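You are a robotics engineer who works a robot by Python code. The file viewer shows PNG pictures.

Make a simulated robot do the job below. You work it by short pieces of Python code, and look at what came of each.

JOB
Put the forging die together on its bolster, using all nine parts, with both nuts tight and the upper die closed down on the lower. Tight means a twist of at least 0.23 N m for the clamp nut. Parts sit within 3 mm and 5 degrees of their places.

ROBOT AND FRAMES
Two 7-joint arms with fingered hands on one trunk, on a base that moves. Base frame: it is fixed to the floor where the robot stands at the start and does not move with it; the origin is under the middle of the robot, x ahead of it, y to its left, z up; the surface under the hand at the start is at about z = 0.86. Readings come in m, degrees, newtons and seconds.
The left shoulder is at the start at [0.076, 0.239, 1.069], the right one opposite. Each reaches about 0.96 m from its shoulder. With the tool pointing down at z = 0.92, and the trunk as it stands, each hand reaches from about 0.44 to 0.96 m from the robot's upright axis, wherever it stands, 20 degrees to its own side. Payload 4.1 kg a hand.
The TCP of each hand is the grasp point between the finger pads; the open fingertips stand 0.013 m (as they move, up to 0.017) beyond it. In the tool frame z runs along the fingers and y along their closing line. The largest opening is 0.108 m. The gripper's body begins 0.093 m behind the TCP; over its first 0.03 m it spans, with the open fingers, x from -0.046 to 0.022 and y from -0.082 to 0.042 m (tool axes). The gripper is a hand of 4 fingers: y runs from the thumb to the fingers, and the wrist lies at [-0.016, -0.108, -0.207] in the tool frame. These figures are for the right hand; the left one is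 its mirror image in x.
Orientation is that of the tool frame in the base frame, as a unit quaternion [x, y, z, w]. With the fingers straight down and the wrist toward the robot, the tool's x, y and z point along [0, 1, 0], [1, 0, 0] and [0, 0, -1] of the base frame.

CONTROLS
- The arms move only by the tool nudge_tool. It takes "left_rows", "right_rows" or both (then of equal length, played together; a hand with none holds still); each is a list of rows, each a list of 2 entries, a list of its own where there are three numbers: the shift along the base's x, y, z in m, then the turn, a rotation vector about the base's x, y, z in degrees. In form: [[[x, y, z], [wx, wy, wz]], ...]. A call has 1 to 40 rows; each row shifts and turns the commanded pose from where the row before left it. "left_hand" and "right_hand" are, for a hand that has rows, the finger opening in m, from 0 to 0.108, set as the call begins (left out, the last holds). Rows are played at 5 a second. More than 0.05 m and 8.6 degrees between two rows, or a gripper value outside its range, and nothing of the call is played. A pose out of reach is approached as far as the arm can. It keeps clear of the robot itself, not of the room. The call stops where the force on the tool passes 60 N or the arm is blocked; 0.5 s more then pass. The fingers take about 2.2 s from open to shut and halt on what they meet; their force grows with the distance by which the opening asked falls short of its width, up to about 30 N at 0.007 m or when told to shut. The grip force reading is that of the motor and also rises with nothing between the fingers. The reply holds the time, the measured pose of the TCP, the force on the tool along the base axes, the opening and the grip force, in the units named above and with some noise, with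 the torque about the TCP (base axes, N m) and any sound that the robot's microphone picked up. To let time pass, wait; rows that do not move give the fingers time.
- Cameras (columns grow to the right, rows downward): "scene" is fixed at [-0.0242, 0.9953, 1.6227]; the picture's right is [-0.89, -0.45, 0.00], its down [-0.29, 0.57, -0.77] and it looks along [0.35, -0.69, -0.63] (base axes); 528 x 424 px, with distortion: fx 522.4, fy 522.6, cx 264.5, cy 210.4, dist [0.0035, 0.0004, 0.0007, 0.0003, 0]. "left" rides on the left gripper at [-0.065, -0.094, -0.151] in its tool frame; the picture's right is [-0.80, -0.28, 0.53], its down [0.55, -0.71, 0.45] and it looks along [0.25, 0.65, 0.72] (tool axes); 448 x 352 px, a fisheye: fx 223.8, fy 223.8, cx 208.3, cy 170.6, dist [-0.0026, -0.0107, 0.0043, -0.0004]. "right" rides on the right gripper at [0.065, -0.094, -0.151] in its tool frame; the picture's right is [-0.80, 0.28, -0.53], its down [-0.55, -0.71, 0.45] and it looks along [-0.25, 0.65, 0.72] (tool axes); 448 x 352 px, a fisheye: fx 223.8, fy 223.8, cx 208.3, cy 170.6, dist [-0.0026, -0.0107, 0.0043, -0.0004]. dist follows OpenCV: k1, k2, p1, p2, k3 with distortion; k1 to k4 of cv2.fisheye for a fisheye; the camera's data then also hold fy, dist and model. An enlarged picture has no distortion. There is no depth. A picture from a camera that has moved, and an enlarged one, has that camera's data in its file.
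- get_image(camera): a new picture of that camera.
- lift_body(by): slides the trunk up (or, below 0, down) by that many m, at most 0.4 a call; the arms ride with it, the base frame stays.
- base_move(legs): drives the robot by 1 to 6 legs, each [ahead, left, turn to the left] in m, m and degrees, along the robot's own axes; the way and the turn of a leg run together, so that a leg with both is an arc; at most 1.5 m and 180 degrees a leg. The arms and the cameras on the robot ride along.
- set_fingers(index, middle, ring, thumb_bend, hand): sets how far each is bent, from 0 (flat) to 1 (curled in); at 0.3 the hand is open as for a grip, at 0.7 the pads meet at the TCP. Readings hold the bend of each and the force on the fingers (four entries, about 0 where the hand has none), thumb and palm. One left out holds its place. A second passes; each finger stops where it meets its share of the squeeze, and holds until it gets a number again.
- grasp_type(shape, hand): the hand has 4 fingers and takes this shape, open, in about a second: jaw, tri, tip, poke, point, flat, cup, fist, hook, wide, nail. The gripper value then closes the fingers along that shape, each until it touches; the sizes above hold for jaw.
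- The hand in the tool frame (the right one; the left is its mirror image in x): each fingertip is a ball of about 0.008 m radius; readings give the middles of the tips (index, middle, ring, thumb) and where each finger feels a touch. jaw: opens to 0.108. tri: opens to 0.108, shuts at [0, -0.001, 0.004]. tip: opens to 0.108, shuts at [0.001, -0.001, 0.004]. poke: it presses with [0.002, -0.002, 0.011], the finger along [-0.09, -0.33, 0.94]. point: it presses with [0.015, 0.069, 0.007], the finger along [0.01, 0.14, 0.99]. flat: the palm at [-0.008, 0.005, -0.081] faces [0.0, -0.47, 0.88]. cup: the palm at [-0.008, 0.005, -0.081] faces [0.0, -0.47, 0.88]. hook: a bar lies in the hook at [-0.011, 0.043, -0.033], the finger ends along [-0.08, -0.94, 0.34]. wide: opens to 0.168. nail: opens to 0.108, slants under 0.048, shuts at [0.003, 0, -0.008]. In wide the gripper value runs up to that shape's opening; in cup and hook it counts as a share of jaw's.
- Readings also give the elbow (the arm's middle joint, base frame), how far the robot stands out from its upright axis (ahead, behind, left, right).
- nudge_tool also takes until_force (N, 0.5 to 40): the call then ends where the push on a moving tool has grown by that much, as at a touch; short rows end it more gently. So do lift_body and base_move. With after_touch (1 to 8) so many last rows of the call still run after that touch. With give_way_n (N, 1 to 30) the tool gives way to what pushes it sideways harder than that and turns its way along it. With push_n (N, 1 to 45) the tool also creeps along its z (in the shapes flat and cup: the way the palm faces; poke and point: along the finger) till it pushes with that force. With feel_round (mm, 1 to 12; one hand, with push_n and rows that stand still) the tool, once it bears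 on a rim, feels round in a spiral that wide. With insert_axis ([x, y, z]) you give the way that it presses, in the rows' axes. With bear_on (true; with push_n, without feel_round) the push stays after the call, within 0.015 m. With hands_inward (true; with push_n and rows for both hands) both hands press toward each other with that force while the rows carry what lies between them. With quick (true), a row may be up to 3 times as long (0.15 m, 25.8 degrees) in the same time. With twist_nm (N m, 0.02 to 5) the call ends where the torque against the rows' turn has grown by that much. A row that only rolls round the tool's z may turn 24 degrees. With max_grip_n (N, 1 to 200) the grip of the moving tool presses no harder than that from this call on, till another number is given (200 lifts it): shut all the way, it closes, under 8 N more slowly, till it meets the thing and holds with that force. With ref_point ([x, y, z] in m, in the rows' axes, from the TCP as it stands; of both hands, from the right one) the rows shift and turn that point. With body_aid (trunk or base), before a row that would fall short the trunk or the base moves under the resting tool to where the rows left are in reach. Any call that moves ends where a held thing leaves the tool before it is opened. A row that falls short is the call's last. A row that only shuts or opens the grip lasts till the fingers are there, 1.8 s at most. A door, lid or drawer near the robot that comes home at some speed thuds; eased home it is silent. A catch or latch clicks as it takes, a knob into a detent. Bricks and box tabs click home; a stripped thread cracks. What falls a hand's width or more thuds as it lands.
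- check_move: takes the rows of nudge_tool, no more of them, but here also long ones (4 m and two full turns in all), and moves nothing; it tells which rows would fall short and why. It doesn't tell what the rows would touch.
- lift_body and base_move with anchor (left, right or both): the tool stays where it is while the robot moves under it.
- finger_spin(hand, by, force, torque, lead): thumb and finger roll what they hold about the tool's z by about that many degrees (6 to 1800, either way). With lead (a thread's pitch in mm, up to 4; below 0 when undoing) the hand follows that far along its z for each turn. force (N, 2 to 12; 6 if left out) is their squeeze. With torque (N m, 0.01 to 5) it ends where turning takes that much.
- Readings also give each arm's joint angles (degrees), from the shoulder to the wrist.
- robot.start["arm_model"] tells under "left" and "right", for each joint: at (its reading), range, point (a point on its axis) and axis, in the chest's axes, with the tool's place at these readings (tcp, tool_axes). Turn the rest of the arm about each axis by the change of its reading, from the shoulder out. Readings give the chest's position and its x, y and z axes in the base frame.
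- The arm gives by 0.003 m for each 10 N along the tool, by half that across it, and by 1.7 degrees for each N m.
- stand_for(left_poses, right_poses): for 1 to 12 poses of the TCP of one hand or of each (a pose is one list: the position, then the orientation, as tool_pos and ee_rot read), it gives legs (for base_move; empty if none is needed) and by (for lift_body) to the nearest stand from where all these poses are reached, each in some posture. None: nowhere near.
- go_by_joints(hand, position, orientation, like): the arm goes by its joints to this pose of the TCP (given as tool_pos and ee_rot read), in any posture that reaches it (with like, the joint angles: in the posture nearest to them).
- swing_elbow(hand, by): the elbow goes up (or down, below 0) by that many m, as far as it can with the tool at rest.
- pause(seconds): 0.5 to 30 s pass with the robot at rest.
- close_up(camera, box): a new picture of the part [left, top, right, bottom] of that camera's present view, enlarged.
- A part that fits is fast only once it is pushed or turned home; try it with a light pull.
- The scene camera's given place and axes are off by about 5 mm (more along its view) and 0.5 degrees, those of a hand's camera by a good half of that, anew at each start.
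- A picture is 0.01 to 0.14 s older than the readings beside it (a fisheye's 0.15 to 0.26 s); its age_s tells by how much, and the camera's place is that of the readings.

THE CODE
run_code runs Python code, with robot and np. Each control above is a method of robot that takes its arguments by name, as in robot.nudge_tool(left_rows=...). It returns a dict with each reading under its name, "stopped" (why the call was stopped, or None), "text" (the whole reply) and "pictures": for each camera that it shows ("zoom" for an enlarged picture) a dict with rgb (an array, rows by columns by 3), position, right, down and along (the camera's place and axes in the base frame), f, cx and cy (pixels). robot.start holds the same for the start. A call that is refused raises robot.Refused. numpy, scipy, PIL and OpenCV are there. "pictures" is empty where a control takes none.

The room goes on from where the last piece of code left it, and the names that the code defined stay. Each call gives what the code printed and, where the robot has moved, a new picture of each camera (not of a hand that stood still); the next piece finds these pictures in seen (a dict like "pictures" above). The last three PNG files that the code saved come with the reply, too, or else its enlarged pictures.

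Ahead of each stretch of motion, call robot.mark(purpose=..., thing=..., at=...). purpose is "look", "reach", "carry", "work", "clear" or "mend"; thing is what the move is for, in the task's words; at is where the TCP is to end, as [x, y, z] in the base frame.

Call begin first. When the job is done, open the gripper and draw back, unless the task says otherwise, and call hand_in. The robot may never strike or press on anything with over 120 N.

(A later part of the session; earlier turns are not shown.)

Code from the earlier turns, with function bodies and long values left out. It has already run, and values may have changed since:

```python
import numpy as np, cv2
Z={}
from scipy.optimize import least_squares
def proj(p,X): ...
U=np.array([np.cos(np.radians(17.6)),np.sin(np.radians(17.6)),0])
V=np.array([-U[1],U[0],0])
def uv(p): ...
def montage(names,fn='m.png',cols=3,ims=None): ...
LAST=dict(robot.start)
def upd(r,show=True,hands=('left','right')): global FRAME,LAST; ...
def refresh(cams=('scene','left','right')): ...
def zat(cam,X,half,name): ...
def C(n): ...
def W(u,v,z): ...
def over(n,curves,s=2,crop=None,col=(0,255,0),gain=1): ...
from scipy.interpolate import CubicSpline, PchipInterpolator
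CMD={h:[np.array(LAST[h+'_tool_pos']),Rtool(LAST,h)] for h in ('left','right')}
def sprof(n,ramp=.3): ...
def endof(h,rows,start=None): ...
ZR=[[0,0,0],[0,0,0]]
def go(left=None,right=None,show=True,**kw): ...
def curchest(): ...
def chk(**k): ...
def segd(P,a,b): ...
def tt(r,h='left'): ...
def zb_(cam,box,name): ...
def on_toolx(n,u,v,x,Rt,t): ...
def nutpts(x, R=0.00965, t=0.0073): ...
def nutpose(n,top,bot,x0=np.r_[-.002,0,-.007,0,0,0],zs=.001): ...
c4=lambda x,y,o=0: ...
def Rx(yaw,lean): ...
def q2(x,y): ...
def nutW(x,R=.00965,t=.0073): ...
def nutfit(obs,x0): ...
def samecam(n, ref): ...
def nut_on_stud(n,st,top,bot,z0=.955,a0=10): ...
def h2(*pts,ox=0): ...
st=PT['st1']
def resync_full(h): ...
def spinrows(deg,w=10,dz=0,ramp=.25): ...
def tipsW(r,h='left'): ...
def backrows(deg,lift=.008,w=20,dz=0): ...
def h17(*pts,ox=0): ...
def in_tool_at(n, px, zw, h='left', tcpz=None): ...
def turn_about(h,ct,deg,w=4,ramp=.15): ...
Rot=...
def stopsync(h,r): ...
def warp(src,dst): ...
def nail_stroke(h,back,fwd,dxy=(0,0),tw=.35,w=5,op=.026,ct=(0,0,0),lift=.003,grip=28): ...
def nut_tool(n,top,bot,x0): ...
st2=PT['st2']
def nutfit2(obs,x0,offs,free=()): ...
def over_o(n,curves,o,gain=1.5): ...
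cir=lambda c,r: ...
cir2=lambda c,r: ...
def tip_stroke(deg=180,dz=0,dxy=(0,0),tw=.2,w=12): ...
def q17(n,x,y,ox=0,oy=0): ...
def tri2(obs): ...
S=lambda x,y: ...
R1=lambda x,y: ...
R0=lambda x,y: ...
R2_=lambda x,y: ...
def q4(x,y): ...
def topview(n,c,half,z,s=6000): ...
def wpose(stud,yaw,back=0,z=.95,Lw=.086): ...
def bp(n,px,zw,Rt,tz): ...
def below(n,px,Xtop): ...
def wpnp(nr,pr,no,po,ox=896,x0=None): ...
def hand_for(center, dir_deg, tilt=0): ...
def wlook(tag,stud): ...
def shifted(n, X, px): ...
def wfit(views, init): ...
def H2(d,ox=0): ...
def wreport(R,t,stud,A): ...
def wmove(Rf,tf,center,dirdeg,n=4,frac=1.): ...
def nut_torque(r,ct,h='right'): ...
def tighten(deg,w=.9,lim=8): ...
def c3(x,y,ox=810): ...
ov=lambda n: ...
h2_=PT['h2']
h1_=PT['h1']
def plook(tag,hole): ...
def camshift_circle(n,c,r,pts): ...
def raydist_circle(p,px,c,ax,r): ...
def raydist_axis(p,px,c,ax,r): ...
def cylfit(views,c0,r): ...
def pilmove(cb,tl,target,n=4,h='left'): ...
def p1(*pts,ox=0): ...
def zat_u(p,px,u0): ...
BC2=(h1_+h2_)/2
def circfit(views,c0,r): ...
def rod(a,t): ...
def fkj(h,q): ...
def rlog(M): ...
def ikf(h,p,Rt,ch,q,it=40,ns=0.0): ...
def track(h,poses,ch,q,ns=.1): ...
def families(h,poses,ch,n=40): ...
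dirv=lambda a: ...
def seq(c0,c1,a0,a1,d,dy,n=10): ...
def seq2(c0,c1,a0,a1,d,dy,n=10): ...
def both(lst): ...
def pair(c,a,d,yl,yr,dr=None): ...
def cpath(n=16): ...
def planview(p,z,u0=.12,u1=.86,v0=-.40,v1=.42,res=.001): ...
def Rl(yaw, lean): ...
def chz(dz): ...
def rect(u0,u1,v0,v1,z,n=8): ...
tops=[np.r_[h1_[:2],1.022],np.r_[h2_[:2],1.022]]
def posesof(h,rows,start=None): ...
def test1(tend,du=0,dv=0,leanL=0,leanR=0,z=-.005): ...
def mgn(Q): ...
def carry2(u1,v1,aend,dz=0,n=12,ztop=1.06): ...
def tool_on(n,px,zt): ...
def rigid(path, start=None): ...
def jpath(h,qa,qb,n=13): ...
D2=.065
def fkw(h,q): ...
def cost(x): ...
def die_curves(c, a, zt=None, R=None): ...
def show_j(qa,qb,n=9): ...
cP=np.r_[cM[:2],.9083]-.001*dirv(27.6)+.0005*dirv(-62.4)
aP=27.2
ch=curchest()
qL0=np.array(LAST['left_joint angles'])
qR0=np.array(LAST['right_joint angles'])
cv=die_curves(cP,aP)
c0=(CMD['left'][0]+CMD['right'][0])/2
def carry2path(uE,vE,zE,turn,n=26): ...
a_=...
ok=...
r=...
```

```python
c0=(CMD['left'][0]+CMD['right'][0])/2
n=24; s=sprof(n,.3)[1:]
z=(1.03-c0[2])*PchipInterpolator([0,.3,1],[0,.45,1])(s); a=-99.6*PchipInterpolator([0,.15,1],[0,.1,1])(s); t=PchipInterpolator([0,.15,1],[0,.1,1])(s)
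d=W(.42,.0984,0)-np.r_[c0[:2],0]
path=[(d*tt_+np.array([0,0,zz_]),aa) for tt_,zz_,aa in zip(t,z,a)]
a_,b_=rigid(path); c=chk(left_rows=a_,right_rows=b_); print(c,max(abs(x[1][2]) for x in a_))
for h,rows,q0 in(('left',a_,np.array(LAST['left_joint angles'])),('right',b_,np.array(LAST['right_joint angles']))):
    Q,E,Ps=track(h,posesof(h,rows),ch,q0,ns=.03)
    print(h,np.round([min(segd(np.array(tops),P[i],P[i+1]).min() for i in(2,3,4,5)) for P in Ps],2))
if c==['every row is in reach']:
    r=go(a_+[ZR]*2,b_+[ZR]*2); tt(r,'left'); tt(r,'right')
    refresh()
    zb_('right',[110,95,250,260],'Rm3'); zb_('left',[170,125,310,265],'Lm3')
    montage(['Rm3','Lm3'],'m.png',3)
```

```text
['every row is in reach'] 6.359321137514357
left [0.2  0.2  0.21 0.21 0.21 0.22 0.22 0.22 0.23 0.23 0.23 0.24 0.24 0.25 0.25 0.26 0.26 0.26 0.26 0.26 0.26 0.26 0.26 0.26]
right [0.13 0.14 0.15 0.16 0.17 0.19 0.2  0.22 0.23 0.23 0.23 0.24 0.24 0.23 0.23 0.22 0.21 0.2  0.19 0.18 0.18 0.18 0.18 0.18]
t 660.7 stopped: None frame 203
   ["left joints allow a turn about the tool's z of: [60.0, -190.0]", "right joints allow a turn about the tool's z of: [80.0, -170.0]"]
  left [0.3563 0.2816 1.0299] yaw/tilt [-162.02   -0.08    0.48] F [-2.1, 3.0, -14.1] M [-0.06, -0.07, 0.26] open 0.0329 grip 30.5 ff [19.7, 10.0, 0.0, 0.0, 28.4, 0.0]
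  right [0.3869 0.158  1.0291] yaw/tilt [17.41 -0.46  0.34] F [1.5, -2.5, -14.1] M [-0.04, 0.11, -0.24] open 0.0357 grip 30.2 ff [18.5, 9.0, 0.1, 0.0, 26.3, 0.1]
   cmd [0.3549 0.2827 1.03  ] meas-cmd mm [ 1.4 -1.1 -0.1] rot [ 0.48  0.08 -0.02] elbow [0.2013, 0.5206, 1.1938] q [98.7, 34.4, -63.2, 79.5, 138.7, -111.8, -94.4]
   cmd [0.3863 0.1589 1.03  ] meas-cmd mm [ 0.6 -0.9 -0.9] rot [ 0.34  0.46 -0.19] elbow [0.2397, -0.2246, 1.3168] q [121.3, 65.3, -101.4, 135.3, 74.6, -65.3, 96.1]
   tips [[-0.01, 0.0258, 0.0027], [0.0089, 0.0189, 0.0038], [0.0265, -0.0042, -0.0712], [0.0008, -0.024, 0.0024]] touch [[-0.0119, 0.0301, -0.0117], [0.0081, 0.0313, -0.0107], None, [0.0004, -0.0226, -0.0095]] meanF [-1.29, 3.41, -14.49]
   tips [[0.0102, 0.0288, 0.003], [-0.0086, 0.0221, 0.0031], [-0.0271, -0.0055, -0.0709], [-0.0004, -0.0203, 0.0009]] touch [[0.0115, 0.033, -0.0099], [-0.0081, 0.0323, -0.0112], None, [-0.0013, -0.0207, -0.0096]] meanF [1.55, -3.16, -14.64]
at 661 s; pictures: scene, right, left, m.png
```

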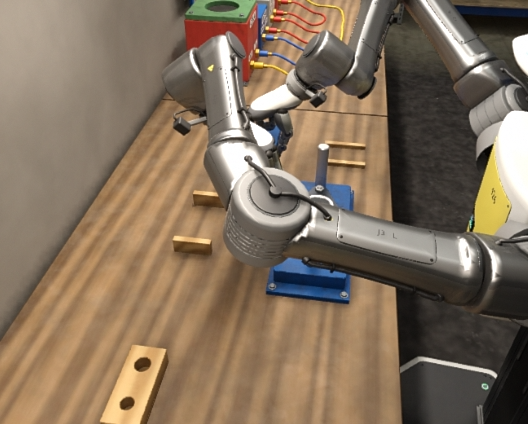

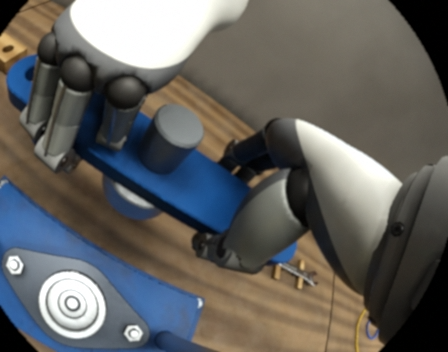

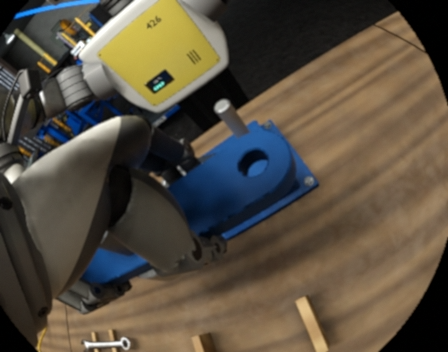

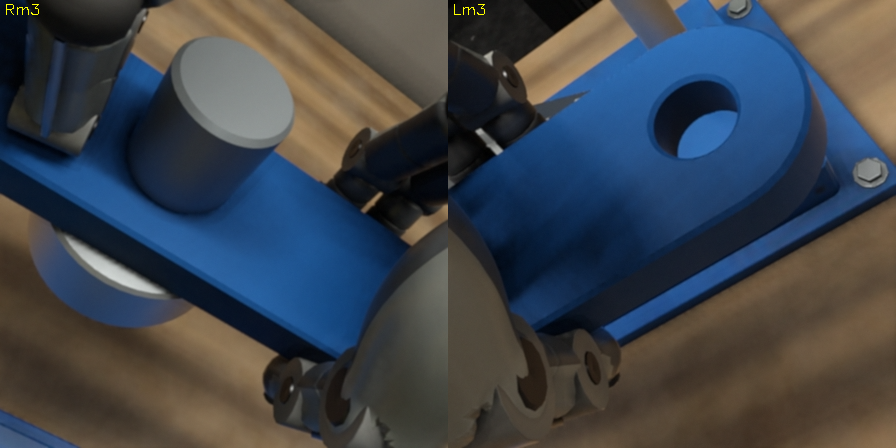

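```python
zb_('left',[0,20,170,190],'Lback'); zb_('left',[150,0,330,140],'Lback2')
cP=np.r_[((CMD['left'][0]+CMD['right'][0])/2)[:2],1.0575]+.001*U; aP=-71.6
zat('left',cP-.1196*dirv(aP),24,'Lh'); zat('left',tops[0],16,'Lt'); zat('right',cP+[0,0,.02],45,'Rs'); zat('right',np.r_[BC2[:2],.957],45,'Rd')
cv=die_curves(cP,aP)+[cir(tops[0],.008),cir(h1_,.0115),cir(h2_,.014),cir(np.r_[BC2[:2],.9575],.033),cir(st,.004),cir(st2,.004)]
ns=['Lback','Lback2','Lh','Lt','Rs','Rd']; montage(ns,'m.png',3,[over(n,cv if k>1 else [],s=1,gain=1.5) for k,n in enumerate(ns)])
```

```text
at 661 s; pictures: m.png
```

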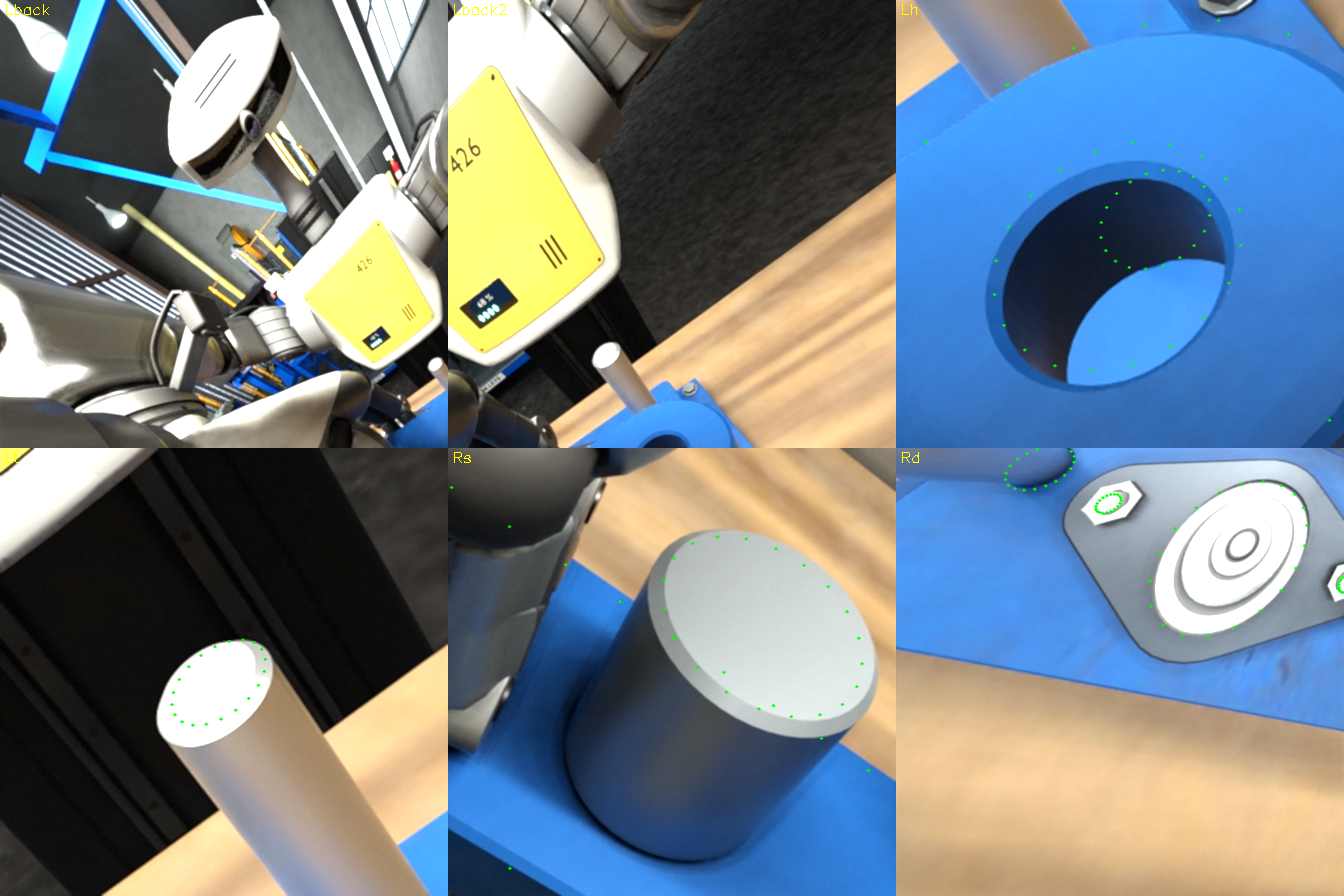

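```python
def basepose(r): return np.array(r['robot x, y, heading'])
b0=basepose(LAST); dB=-.1204*U; hd_=np.radians(b0[2])
leg=[float(dB[0]*np.cos(hd_)+dB[1]*np.sin(hd_)),float(-dB[0]*np.sin(hd_)+dB[1]*np.cos(hd_)),0.]
m0={h:np.array(LAST[h+'_tool_pos']) for h in('left','right')}
r=upd(robot.base_move(legs=[leg])); b1=basepose(r); print(leg,b0,b1); tt(r,'left'); tt(r,'right')
Rb=Rot.from_euler('z',b1[2]-b0[2],degrees=True)
for h in('left','right'):
    CMD[h]=[np.r_[b1[:2],0]+Rb.apply(CMD[h][0]-np.r_[b0[:2],0]),Rb*CMD[h][1]]; print(h,CMD[h][0],uv(CMD[h][0]),(np.array(r[h+'_tool_pos'])-CMD[h][0]).round(4),r[h+'_joint angles'])
refresh()
cP=np.r_[((np.array(r['left_tool_pos'])+np.array(r['right_tool_pos']))/2)[:2],1.0575]+.001*U; print(uv(cP))
zat('left',cP-.1196*dirv(aP),30,'Lh'); zat('left',h1_+[0,0,.02],26,'Lf'); zat('right',h2_+[0,0,.02],30,'Rf'); zat('right',np.r_[BC2[:2],.97],45,'Rd'); zat('scene',tops[1],30,'St2'); zat('scene',tops[0],30,'St1')
cv=die_curves(cP,aP)+[cir(h1_,.0115),cir(h2_,.014),cir(np.r_[BC2[:2],.9575],.033),cir(st,.004),cir(st2,.004)]
ns=['Lh','Lf','St1','Rf','Rd','St2']; montage(ns,'m.png',3,[over(n,cv,s=1,gain=1.3) for k,n in enumerate(ns)])
```

```text
t 662.5 stopped: None frame 204
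  left [0.243  0.2458 1.0283] yaw/tilt [-161.86   -0.12    0.23] F [0.4, 4.5, -13.4] M [-0.06, -0.05, 0.3] open 0.0324 grip 29.9 ff [19.5, 10.4, 0.0, 0.0, 29.4, 0.0]
  right [0.2738 0.1223 1.0294] yaw/tilt [17.41 -0.46  0.34] F [1.7, -2.6, -14.5] M [0.0, 0.1, -0.28] open 0.0361 grip 30.3 ff [18.4, 8.8, 0.1, 0.1, 26.7, 0.1]
[-0.12002884698146861, -0.009446475125632542, 0.0] [-0.1824  0.1311 13.1   ] [-0.2943  0.0956 12.8   ]
   tips [[-0.01, 0.0258, 0.0027], [0.0075, 0.0193, 0.0024], [0.0265, -0.0042, -0.0712], [0.0008, -0.024, 0.0024]] touch [[-0.0117, 0.0294, -0.0111], [0.0068, 0.0317, -0.0109], None, [0.0014, -0.0225, -0.0116]] meanF None
   tips [[0.0102, 0.0288, 0.003], [-0.0086, 0.0221, 0.0031], [-0.0271, -0.0055, -0.0709], [-0.0004, -0.0203, 0.0009]] touch [[0.0112, 0.0332, -0.0097], [-0.0087, 0.0327, -0.0098], None, [-0.0002, -0.0209, -0.0108]] meanF None
left [0.2438 0.2444 1.03  ] [0.3063 0.1592 1.03  ] [-0.0008  0.0014 -0.0017] [98.6, 34.4, -63.1, 79.4, 138.7, -111.7, -94.6]
right [0.2745 0.1204 1.03  ] [0.2981 0.0318 1.03  ] [-0.0007  0.0019 -0.0006] [121.2, 65.2, -101.4, 135.3, 74.5, -65.3, 96.2]
[0.303  0.0973 1.0575]
at 663 s; pictures: scene, right, left, m.png
```

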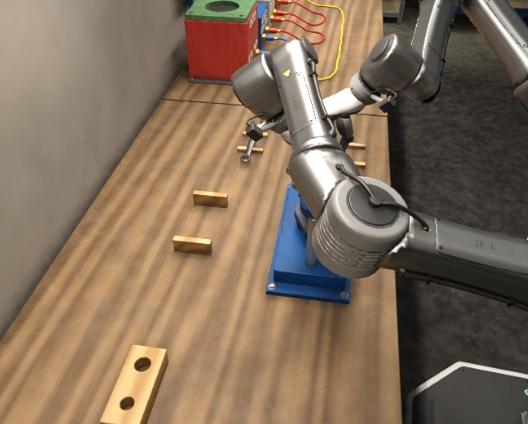

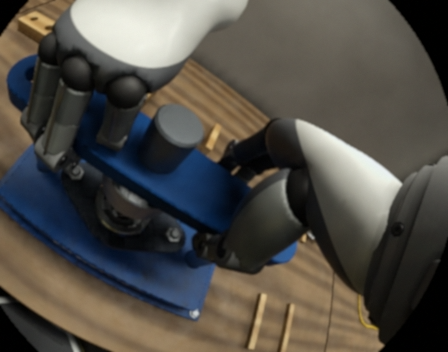

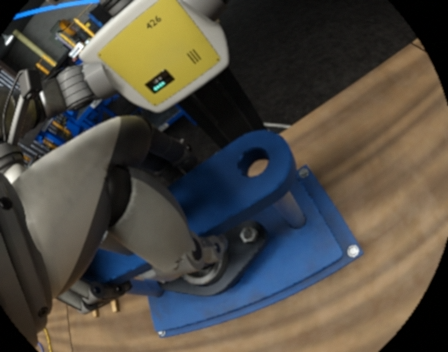

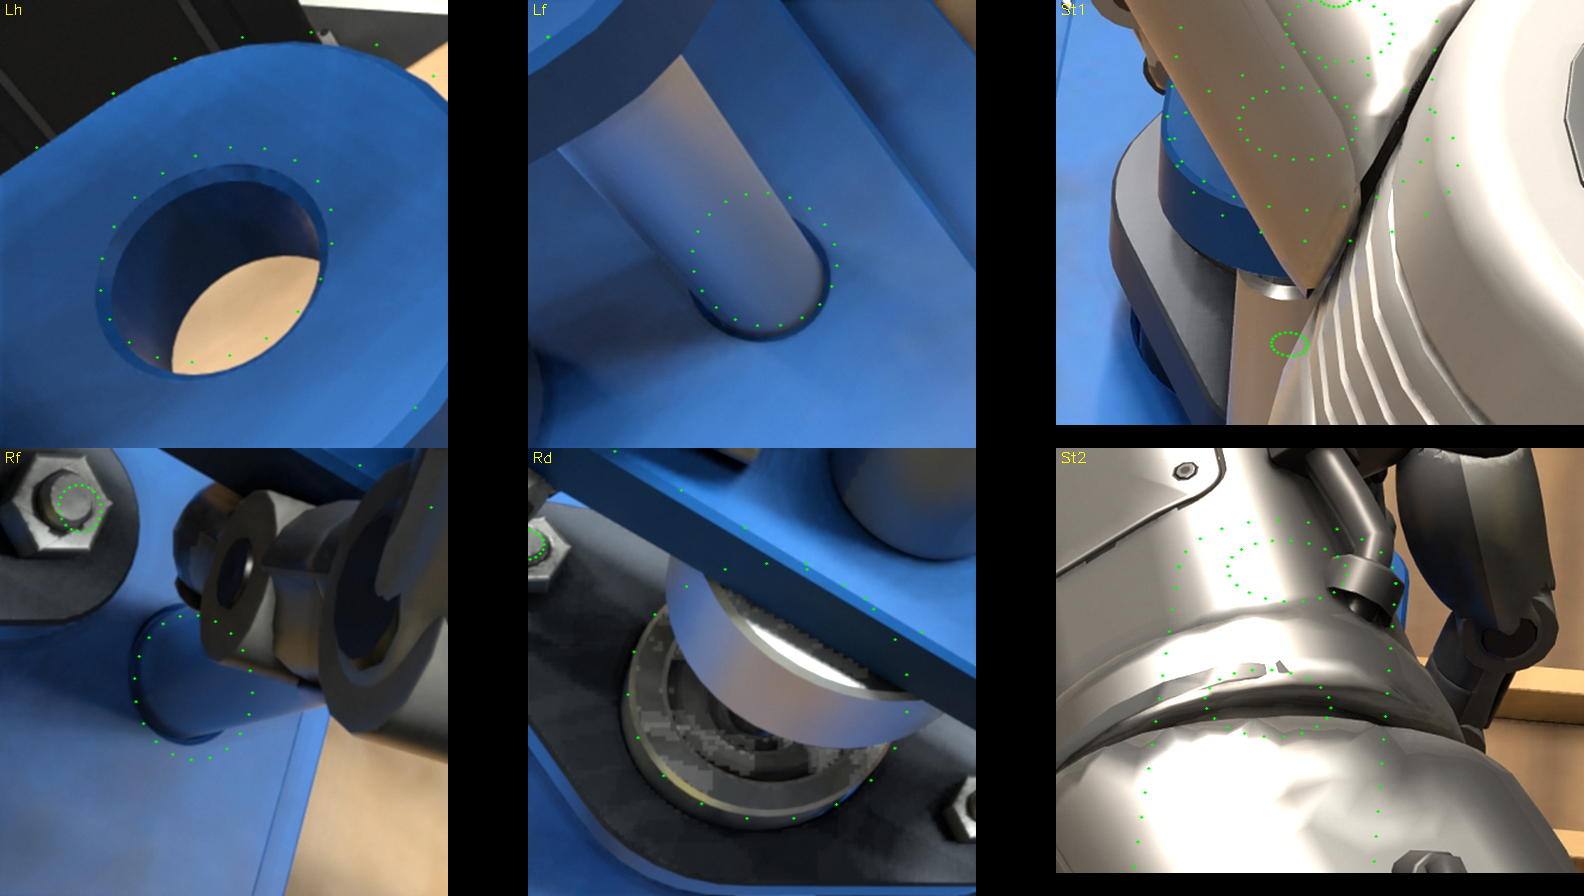

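```python
zb_('left',[215,120,305,210],'A1'); zb_('left',[225,185,315,255],'A2'); zb_('left',[70,235,190,345],'A3')
zb_('right',[130,95,220,185],'B1'); zb_('right',[140,205,230,295],'B2'); zb_('right',[235,215,315,285],'B3'); zb_('right',[0,45,70,115],'B4'); zb_('right',[50,150,160,250],'B5')
def big(n,g=1.6,s=2): 
    im=np.clip(255*(Z[n]['rgb']/255.)**(1/g),0,255).astype(np.uint8); return cv2.resize(im,None,fx=s,fy=s,interpolation=cv2.INTER_CUBIC)
montage(['A1','A2'],'a.png',2,[big('A1',1.2),big('A2',1.3)])
montage(['B1','B2'],'b.png',2,[big('B1'),big('B2')])
montage(['B3','B4','B5','A3'],'c.png',2,[big(n,s=1.5) for n in['B3','B4','B5','A3']])
```

```text
at 663 s; pictures: a.png, b.png, c.png
```

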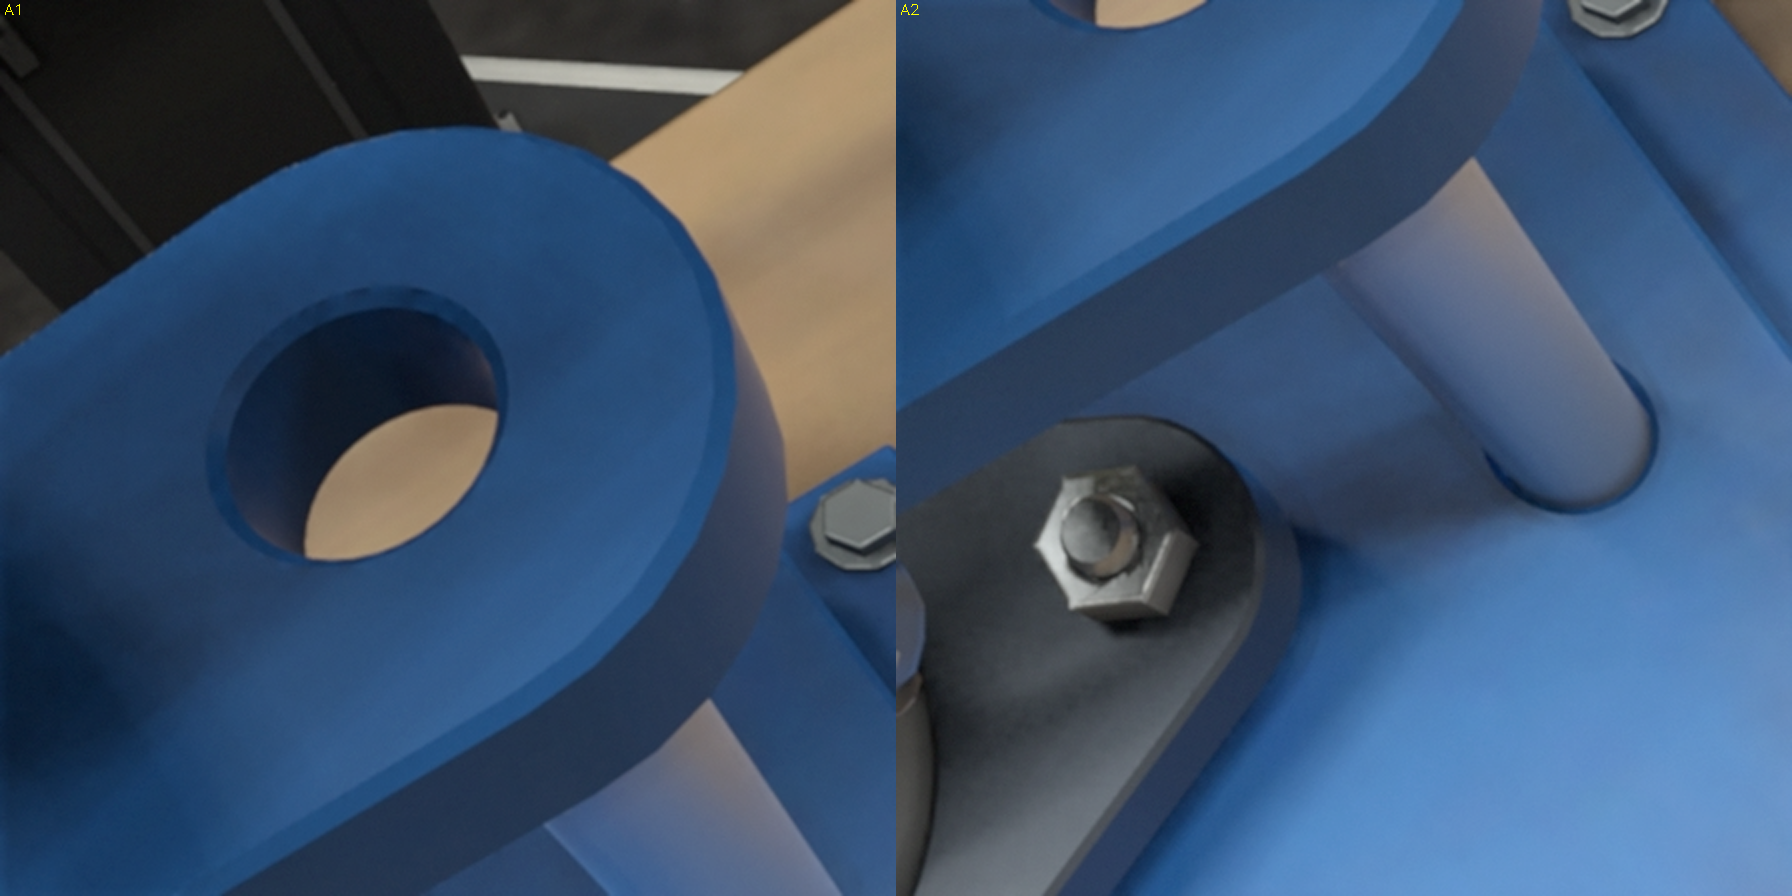

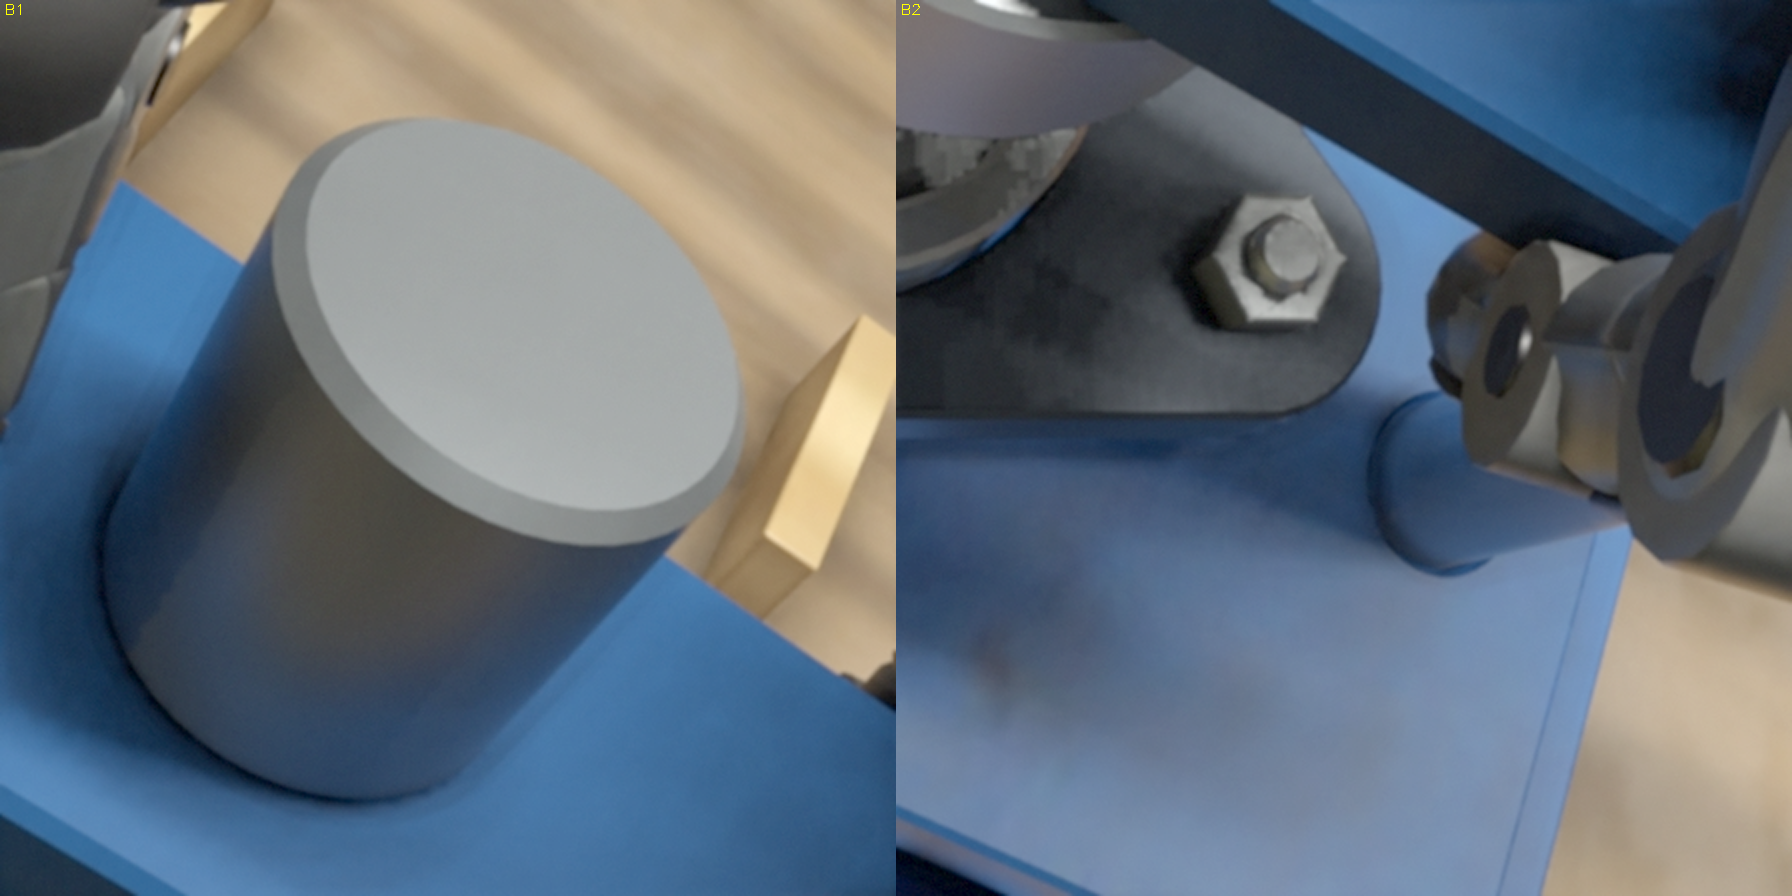

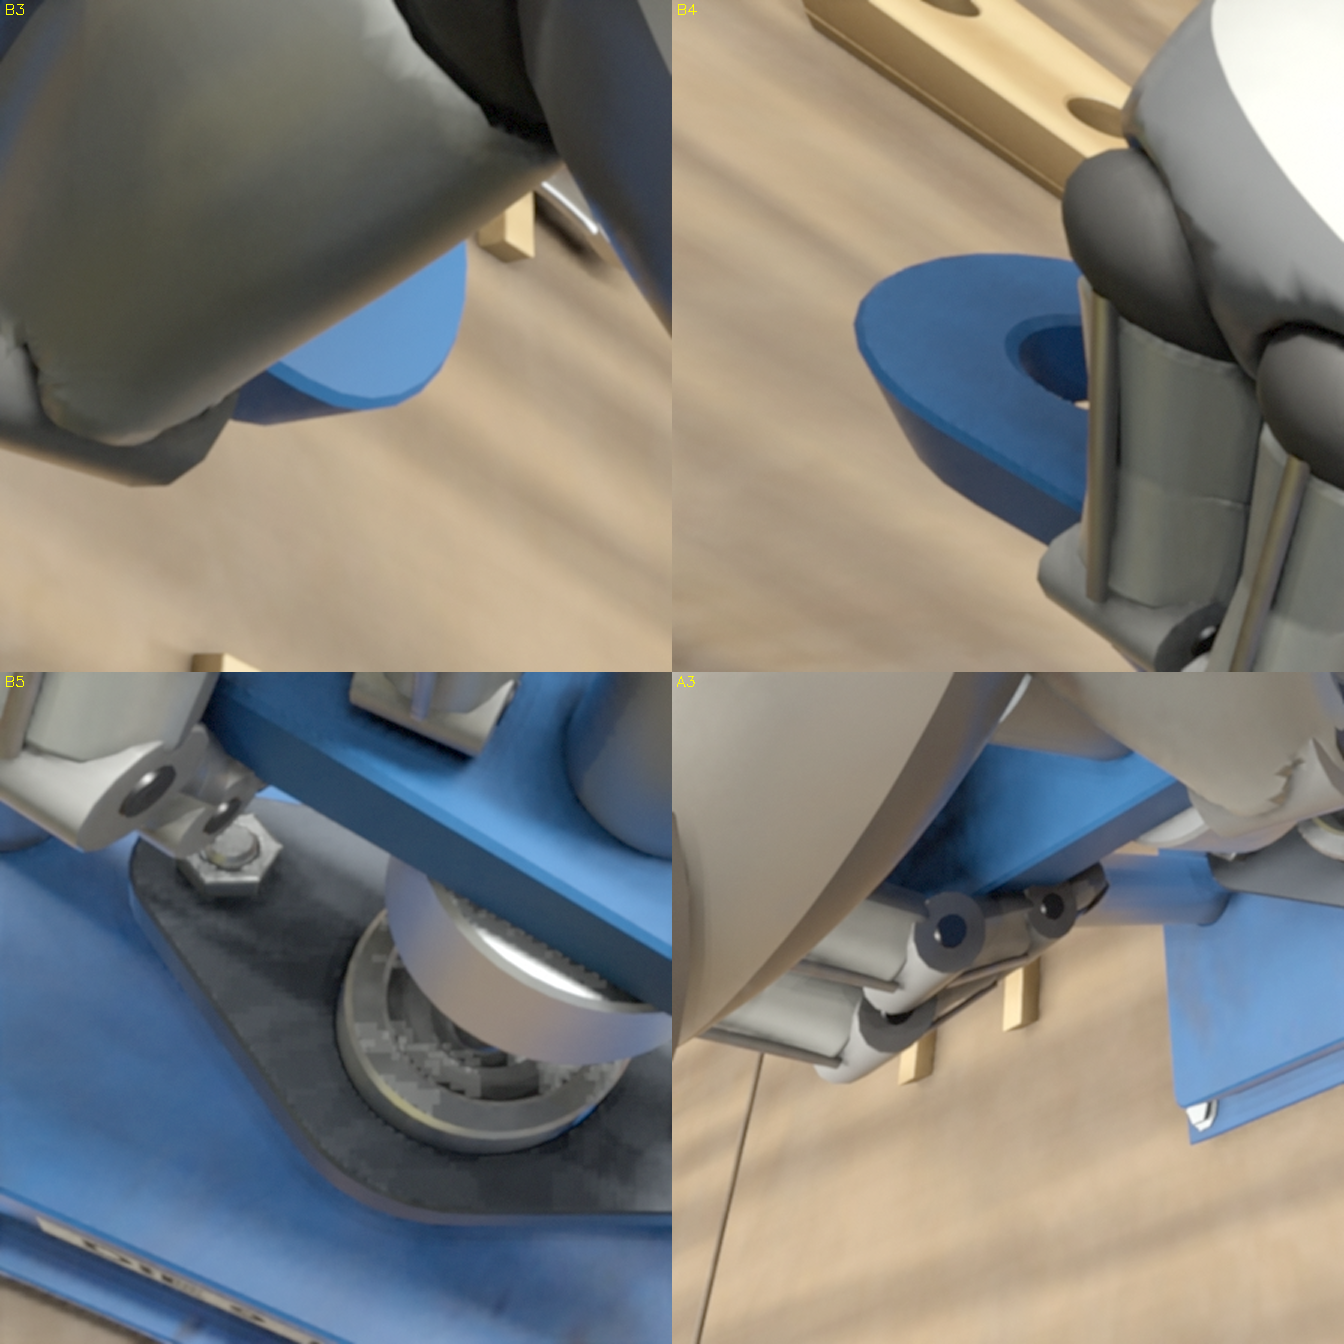

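```python
def px_(pts,s,ox=0,oy=0): return (np.array(pts,float)-[ox,oy]+.5)/s-.5
def outline(hw,z):
    t=np.linspace(-.1196,.1196,120); k=np.linspace(-np.pi/2,np.pi/2,60)
    o=np.vstack([np.c_[t,0*t-hw],np.c_[.1196+hw*np.cos(k),hw*np.sin(k)],np.c_[t[::-1],0*t+hw],np.c_[-.1196-hw*np.cos(k),-hw*np.sin(k)]]); return np.c_[o,0*o[:,0]+z]
tk=np.linspace(0,2*np.pi,121); C3=lambda c,r:np.c_[c[0]+r*np.cos(tk),c[1]+r*np.sin(tk),c[2]+0*tk]
def polyd(q,pts):
    a=q[:-1]; d=q[1:]-a; L=(d*d).sum(1)+1e-12; out=[]
    for e in pts:
        t=np.clip(((e-a)*d).sum(1)/L,0,1); v=e-a-t[:,None]*d; dist=np.hypot(*v.T); i=np.nanargmin(dist); out.append(dist[i]*np.sign(d[i,0]*v[i,1]-d[i,1]*v[i,0]))
    return np.array(out)
OBS=[('A1','hole1',px_([(206,455),(225,385),(280,322),(380,286),(460,300),(508,385),(420,540),(325,562),(235,525)],2)),
('A1','hole1b',px_([(305,545),(320,480),(375,425),(450,405),(495,410)],2)),
('A1','out',px_([(610,162),(680,222),(718,290),(735,370),(728,470),(695,560),(650,620),(590,672),(450,762),(250,882),(20,345),(155,250),(300,165),(400,131),(500,130)],2)),
('A1','outb',px_([(755,640),(710,700),(655,755),(548,820)],2)),
('A2','f1',px_([(1484,457),(1520,497),(1575,513),(1630,490),(1658,430),(1640,382)],2,896)),
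('A2','st2',px_([(1088,533)],2,896)),
('B1','sht',px_([(306,240),(330,165),(400,120),(500,125),(620,195),(710,300),(738,400),(700,480),(610,510),(500,480),(400,410),(330,320)],2)),
('B1','shc',px_([(272,240),(290,335),(370,445),(480,518),(600,545),(690,520)],2)),
('B1','shb',px_([(105,560),(130,650),(220,750),(340,798),(420,795)],2)),
('B1','out',px_([(122,180),(238,262),(668,557),(850,682),(0,812),(130,893)],2)),
('B2','st',px_([(1290,250)],2,896)),
('B2','f2',px_([(1420,393),(1378,435),(1368,490),(1395,550),(1445,576),(1485,564)],2,896)),
('B2','out',px_([(1280,5),(1450,112),(1670,245)],2,896)),('B2','outb',px_([(1195,65),(1310,132),(1480,232)],2,896)),
('B3','out',px_([(466,270),(460,330),(440,372),(410,400),(365,409),(320,398),(275,374)],1.5)),
('B4','out',px_([(1060,258),(960,254),(890,275),(856,320),(880,383),(930,425),(1000,468),(1080,512)],1.5,672)),
('B5','st2',px_([(232,840)],1.5,0,672)),
('B5','ld',px_([(343,1000),(360,1070),(420,1122),(490,1140),(560,1127),(620,1080)],1.5,0,672)),
('B5','out',px_([(215,705),(400,812),(660,975)],1.5,0,672))]
def diefit(OBS,c0,a0,show=True):
    cams={n:C(n) for n,_,_ in OBS}
    def cam(n,x):
        p=dict(cams[n]); k=6 if Z[n]['cam']=='left' else 12; R=Rot.from_rotvec(np.radians(x[k+3:k+6])); p['position']=np.array(p['position'])+x[k:k+3]*1e-3
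        for a in('right','down','along'): p[a]=R.apply(p[a])
        return p
    def pose_(x): return c0+x[0]*1e-3*U+x[1]*1e-3*V+[0,0,x[2]*1e-3],Rot.from_rotvec(np.radians(x[3]*U+x[4]*V))*Rot.from_euler('z',a0+x[5],degrees=True)
    def f(x,det=False):
        c,R=pose_(x); g=x[18:]*1e-3; T=lambda P:R.apply(P)+c
        M={'hole1':lambda:T(C3([-.1196,0,0],.0117+g[0])),'hole1b':lambda:T(C3([-.1196,0,-.0179+g[1]],.0105+g[0])),'out':lambda:T(outline(.026+g[2],-.0012)),'outb':lambda:T(outline(.026+g[2],-.0179+g[1])),
           'sht':lambda:T(C3([0,0,.0372+g[3]],.0135+g[4])),'shc':lambda:T(C3([0,0,.0357+g[3]],.015+g[4])),'shb':lambda:T(C3([0,0,0],.015+g[4])),
           'f1':lambda:C3(h1_,.0115+g[5]),'f2':lambda:C3(h2_,.014+g[5]),'ld':lambda:C3(np.r_[BC2[:2],.9563+g[7]],.033+g[6])}
        res=[]
        for n,k,pts in OBS:
            p=cam(n,x)
            if k in('st','st2'): e=(proj(p,{'st':st,'st2':st2}[k])-pts[0]).ravel()*.6
            else:
                P=M[k](); ok=(P-p['position'])@np.array(p['along'])>.02; q=proj(p,P); q[~ok]=np.nan; e=polyd(q,pts)
            res.append(e/1.5)
            if det: print('  ',n,k,np.round(e,1))
        return np.concatenate(res+[x[6:9]/3,x[9:12]/.35,x[12:15]/3,x[15:18]/.35,x[18:]/.6])
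    s=least_squares(f,np.zeros(26),diff_step=None,loss='soft_l1',f_scale=1.,method='trf',x_scale=1.,jac='3-point',max_nfev=30)
    if show: f(s.x,True)
    c,R=pose_(s.x); cov=np.linalg.inv(s.jac.T@s.jac)
    print('x',s.x[:6].round(2),'sd',np.sqrt(np.diag(cov))[:6].round(2),'camL',s.x[6:12].round(2),'camR',s.x[12:18].round(2),'geo',s.x[18:].round(2))
    e1=uv(R.apply([-.1196,0,-.0191])+c-h1_); e2=uv(R.apply([.1196,0,-.0191])+c-h2_); print('hole1-h1',(e1*1000).round(1),'hole2-h2',(e2*1000).round(1))
    return c,R,e1,e2
cF,RF,e1,e2=diefit(OBS,cP,aP)
```

```text
A1 hole1 [-0.1  0.4  0.8 -0.1  1.6 -0.8 -0.3 -3.4 -2.8]
   A1 hole1b [ 0.3  2.   1.7 -0.2  0.3]
   A1 out [-0.1 -1.3 -2.2 -2.   0.6  3.3  2.4 -0.2 -0.1  0.5 -0.4  0.2 -1.9  0.1 -1. ]
   A1 outb [ 2.4  0.4  0.4 -1.1]
   A2 f1 [ 0.2 -0.4  0.4 -0.3  0.7  0.6]
   A2 st2 [ 0.6 -1. ]
   B1 sht [ 0.8  0.6  2.3  2.1 -1.7 -1.1  0.8  1.   0.8 -1.9 -2.9 -1.3]
   B1 shc [0.7 1.4 1.3 1.  0.6 0.2]
   B1 shb [-3.1 -7.1 -7.3 -4.1 -0.1]
   B1 out [-0.2 -1.  -0.5 -0.3 -1.   0.6]
   B2 st [1.6 0. ]
   B2 f2 [ 0.  -0.4  0.1 -0.7 -0.3 -0.2]
   B2 out [-1.   1.7  2.7]
   B2 outb [-0.1  0.2  1.1]
   B3 out [-0.4  0.5 -0.1  0.1 -0.9 -1.1 -0.4]
   B4 out [ 1.7  1.6 -0.  -1.7 -0.6  0.2  1.  -1. ]
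   B5 st2 [ 0.5 -0. ]
   B5 ld [-2.1  1.   0.3  0.5  0.5  0.2]
   B5 out [ 9.5  7.9 12.8]
x [-1.82  1.18  0.96 -0.3   0.75 -0.67] sd [0.63 0.48 0.86 0.19 0.36 0.21] camL [-1.41  2.    1.74 -0.07  0.02 -0.19] camR [-0.84 -0.89  3.5  -0.1   0.3  -0.12] geo [ 0.11  1.15  1.   -0.37  0.87  0.01  0.83 -0.14]
hole1-h1 [ -0.   -0.1 134. ] hole2-h2 [  0.6  -0.  135.3]
at 663 s; pictures: none, as the robot has not moved
```

```python
dz=[.002,.004,.004,.003,.003,.002,.002,.003,.003,.004,.004,.004,.004,.004,.003,.003,.002,.002,.002]
rows=[[[float(x) for x in (-.0003*U if k==0 else np.zeros(3))+[0,0,-d]],[0,0,0]] for k,d in enumerate(dz)]
print(sum(dz),chk(left_rows=rows,right_rows=rows))
eL,eR=endof('left',rows),endof('right',rows)
r=go(rows,rows,until_force=6); tt(r,'left'); tt(r,'right')
CMD['left'][0][:2]=eL[0][:2]; CMD['right'][0][:2]=eR[0][:2]
refresh()
zb_('left',[215,120,315,220],'A1b'); zb_('right',[60,150,190,280],'B5b'); zb_('right',[215,175,325,285],'B3b')
montage(['A1b','B5b','B3b'],'m.png',3,[big(n,1.4,1.3) for n in['A1b','B5b','B3b']])
```

```text
0.058 ['every row is in reach']
t 666.9 stopped: stopped in row 19 (left hand): the force on the tool changed by as much as was asked; the commanded pose now lies on the row's line, as far along as the tool got frame 205
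   ["left joints allow a turn about the tool's z of: [70.0, -190.0]", "right joints allow a turn about the tool's z of: [80.0, -170.0]", "stopped in row 19 (left hand): the force on the tool changed by as much as was asked; the commanded pose now lies on the row's line, as far along as the tool got"]
  left [0.2421 0.245  0.9762] yaw/tilt [-161.7    -0.19    0.13] F [0.4, -0.7, -13.7] M [0.0, -0.08, 0.2] open 0.0333 grip 29.9 ff [20.2, 10.2, 0.0, 0.0, 28.3, 0.0]
  right [0.2713 0.12   0.9766] yaw/tilt [16.99 -0.39  0.43] F [0.0, 0.7, -12.5] M [-0.02, 0.01, -0.28] open 0.0354 grip 30.6 ff [19.2, 7.6, 0.0, 0.1, 26.4, 0.1]
   cmd [0.2435 0.2443 0.972 ] meas-cmd mm [-1.4  0.7  4.2] rot [0.14 0.18 0.6 ] elbow [0.094, 0.4925, 1.1577] q [93.5, 33.9, -64.0, 83.0, 134.3, -108.2, -95.3]
   cmd [0.2742 0.1203 0.972 ] meas-cmd mm [-2.9 -0.3  4.6] rot [ 0.43  0.39 -0.31] elbow [0.1501, -0.2542, 1.2866] q [114.2, 63.6, -103.6, 137.7, 63.8, -65.4, 102.5]
   tips [[-0.0104, 0.0251, 0.0028], [0.0075, 0.0193, 0.0024], [0.0265, -0.0042, -0.0712], [0.0006, -0.0229, 0.0007]] touch [[-0.0121, 0.0299, -0.0111], [0.0066, 0.0306, -0.0112], None, [0.0011, -0.0231, -0.0113]] meanF None
   tips [[0.0102, 0.0288, 0.003], [-0.0086, 0.0232, 0.0035], [-0.0271, -0.0055, -0.0709], [-0.0004, -0.0203, 0.0009]] touch [[0.0121, 0.033, -0.0109], [-0.0071, 0.0329, -0.0109], None, [-0.0008, -0.0213, -0.0106]] meanF None
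at 667 s; pictures: scene, right, left, m.png
```

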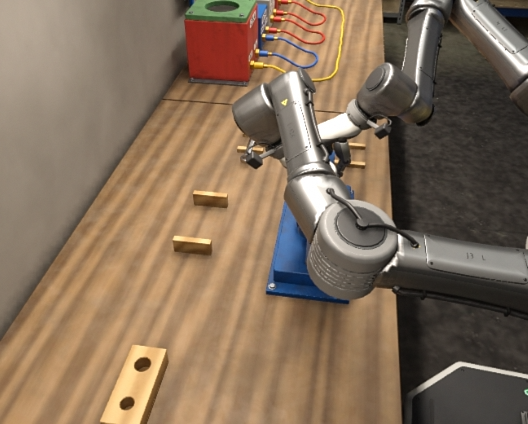

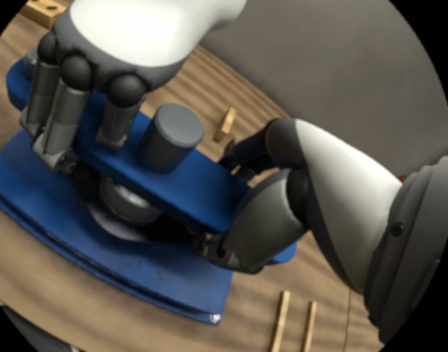

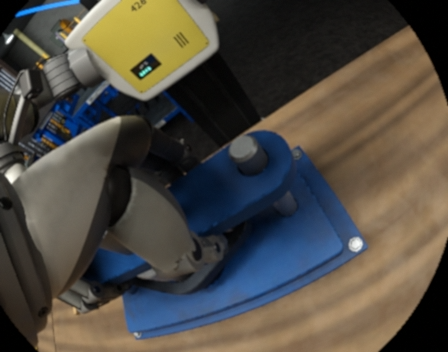

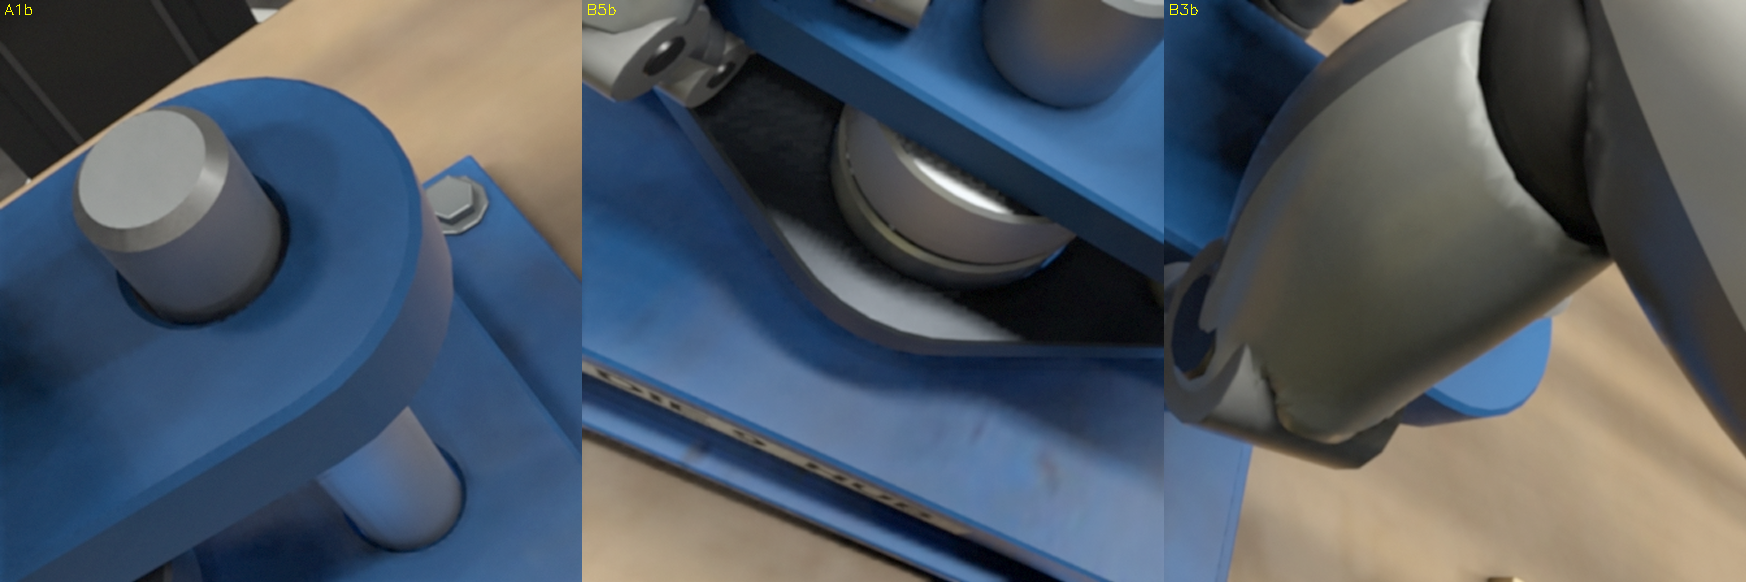

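```python
rows=[[[0,0,-d],[0,0,0]] for d in(.0015,.0015,.001)]+[ZR]*2
r=go(rows,rows); tt(r,'left'); tt(r,'right')
refresh()
zb_('right',[90,170,170,250],'B5c'); zb_('left',[215,120,315,220],'A1c')
montage(['A1c','B5c'],'m.png',3,[big(n,1.5,1.6) for n in['A1c','B5c']])
```

```text
t 668.4 stopped: None frame 206
   ["left joints allow a turn about the tool's z of: [70.0, -190.0]", "right joints allow a turn about the tool's z of: [80.0, -170.0]"]
  left [0.2418 0.2451 0.9757] yaw/tilt [-161.77   -0.37    0.27] F [1.8, 1.1, -2.8] M [-0.02, 0.02, 0.21] open 0.0334 grip 30.6 ff [18.4, 8.7, 0.0, 0.0, 27.2, 0.0]
  right [0.271  0.1203 0.9762] yaw/tilt [16.99 -0.26  0.62] F [2.6, 0.4, -6.0] M [0.03, -0.06, -0.25] open 0.0355 grip 29.9 ff [18.3, 7.7, 0.1, 0.1, 24.3, 0.0]
   cmd [0.2435 0.2443 0.9722] meas-cmd mm [-1.7  0.8  3.5] rot [0.27 0.37 0.53] elbow [0.093, 0.4892, 1.1603] q [93.3, 33.7, -64.0, 82.8, 134.2, -108.4, -95.5]
   cmd [0.2742 0.1203 0.9726] meas-cmd mm [-3.2 -0.   3.6] rot [ 0.62  0.26 -0.31] elbow [0.1504, -0.2583, 1.2888] q [114.0, 63.5, -103.6, 137.7, 63.4, -65.4, 102.6]
   tips [[-0.0104, 0.0251, 0.0028], [0.0075, 0.0193, 0.0024], [0.0265, -0.0042, -0.0712], [0.0006, -0.0229, 0.0007]] touch [[-0.0111, 0.0298, -0.0111], [0.0069, 0.031, -0.0119], None, [0.0006, -0.0242, -0.012]] meanF [1.56, 1.35, -3.42]
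   tips [[0.0102, 0.0285, 0.0022], [-0.0092, 0.0216, 0.0033], [-0.0271, -0.0055, -0.0709], [-0.0004, -0.0203, 0.0009]] touch [[0.0124, 0.0325, -0.0111], [-0.0073, 0.0327, -0.011], None, [-0.0017, -0.0213, -0.011]] meanF [1.78, 0.25, -6.6]
at 668 s; pictures: scene, m.png
```

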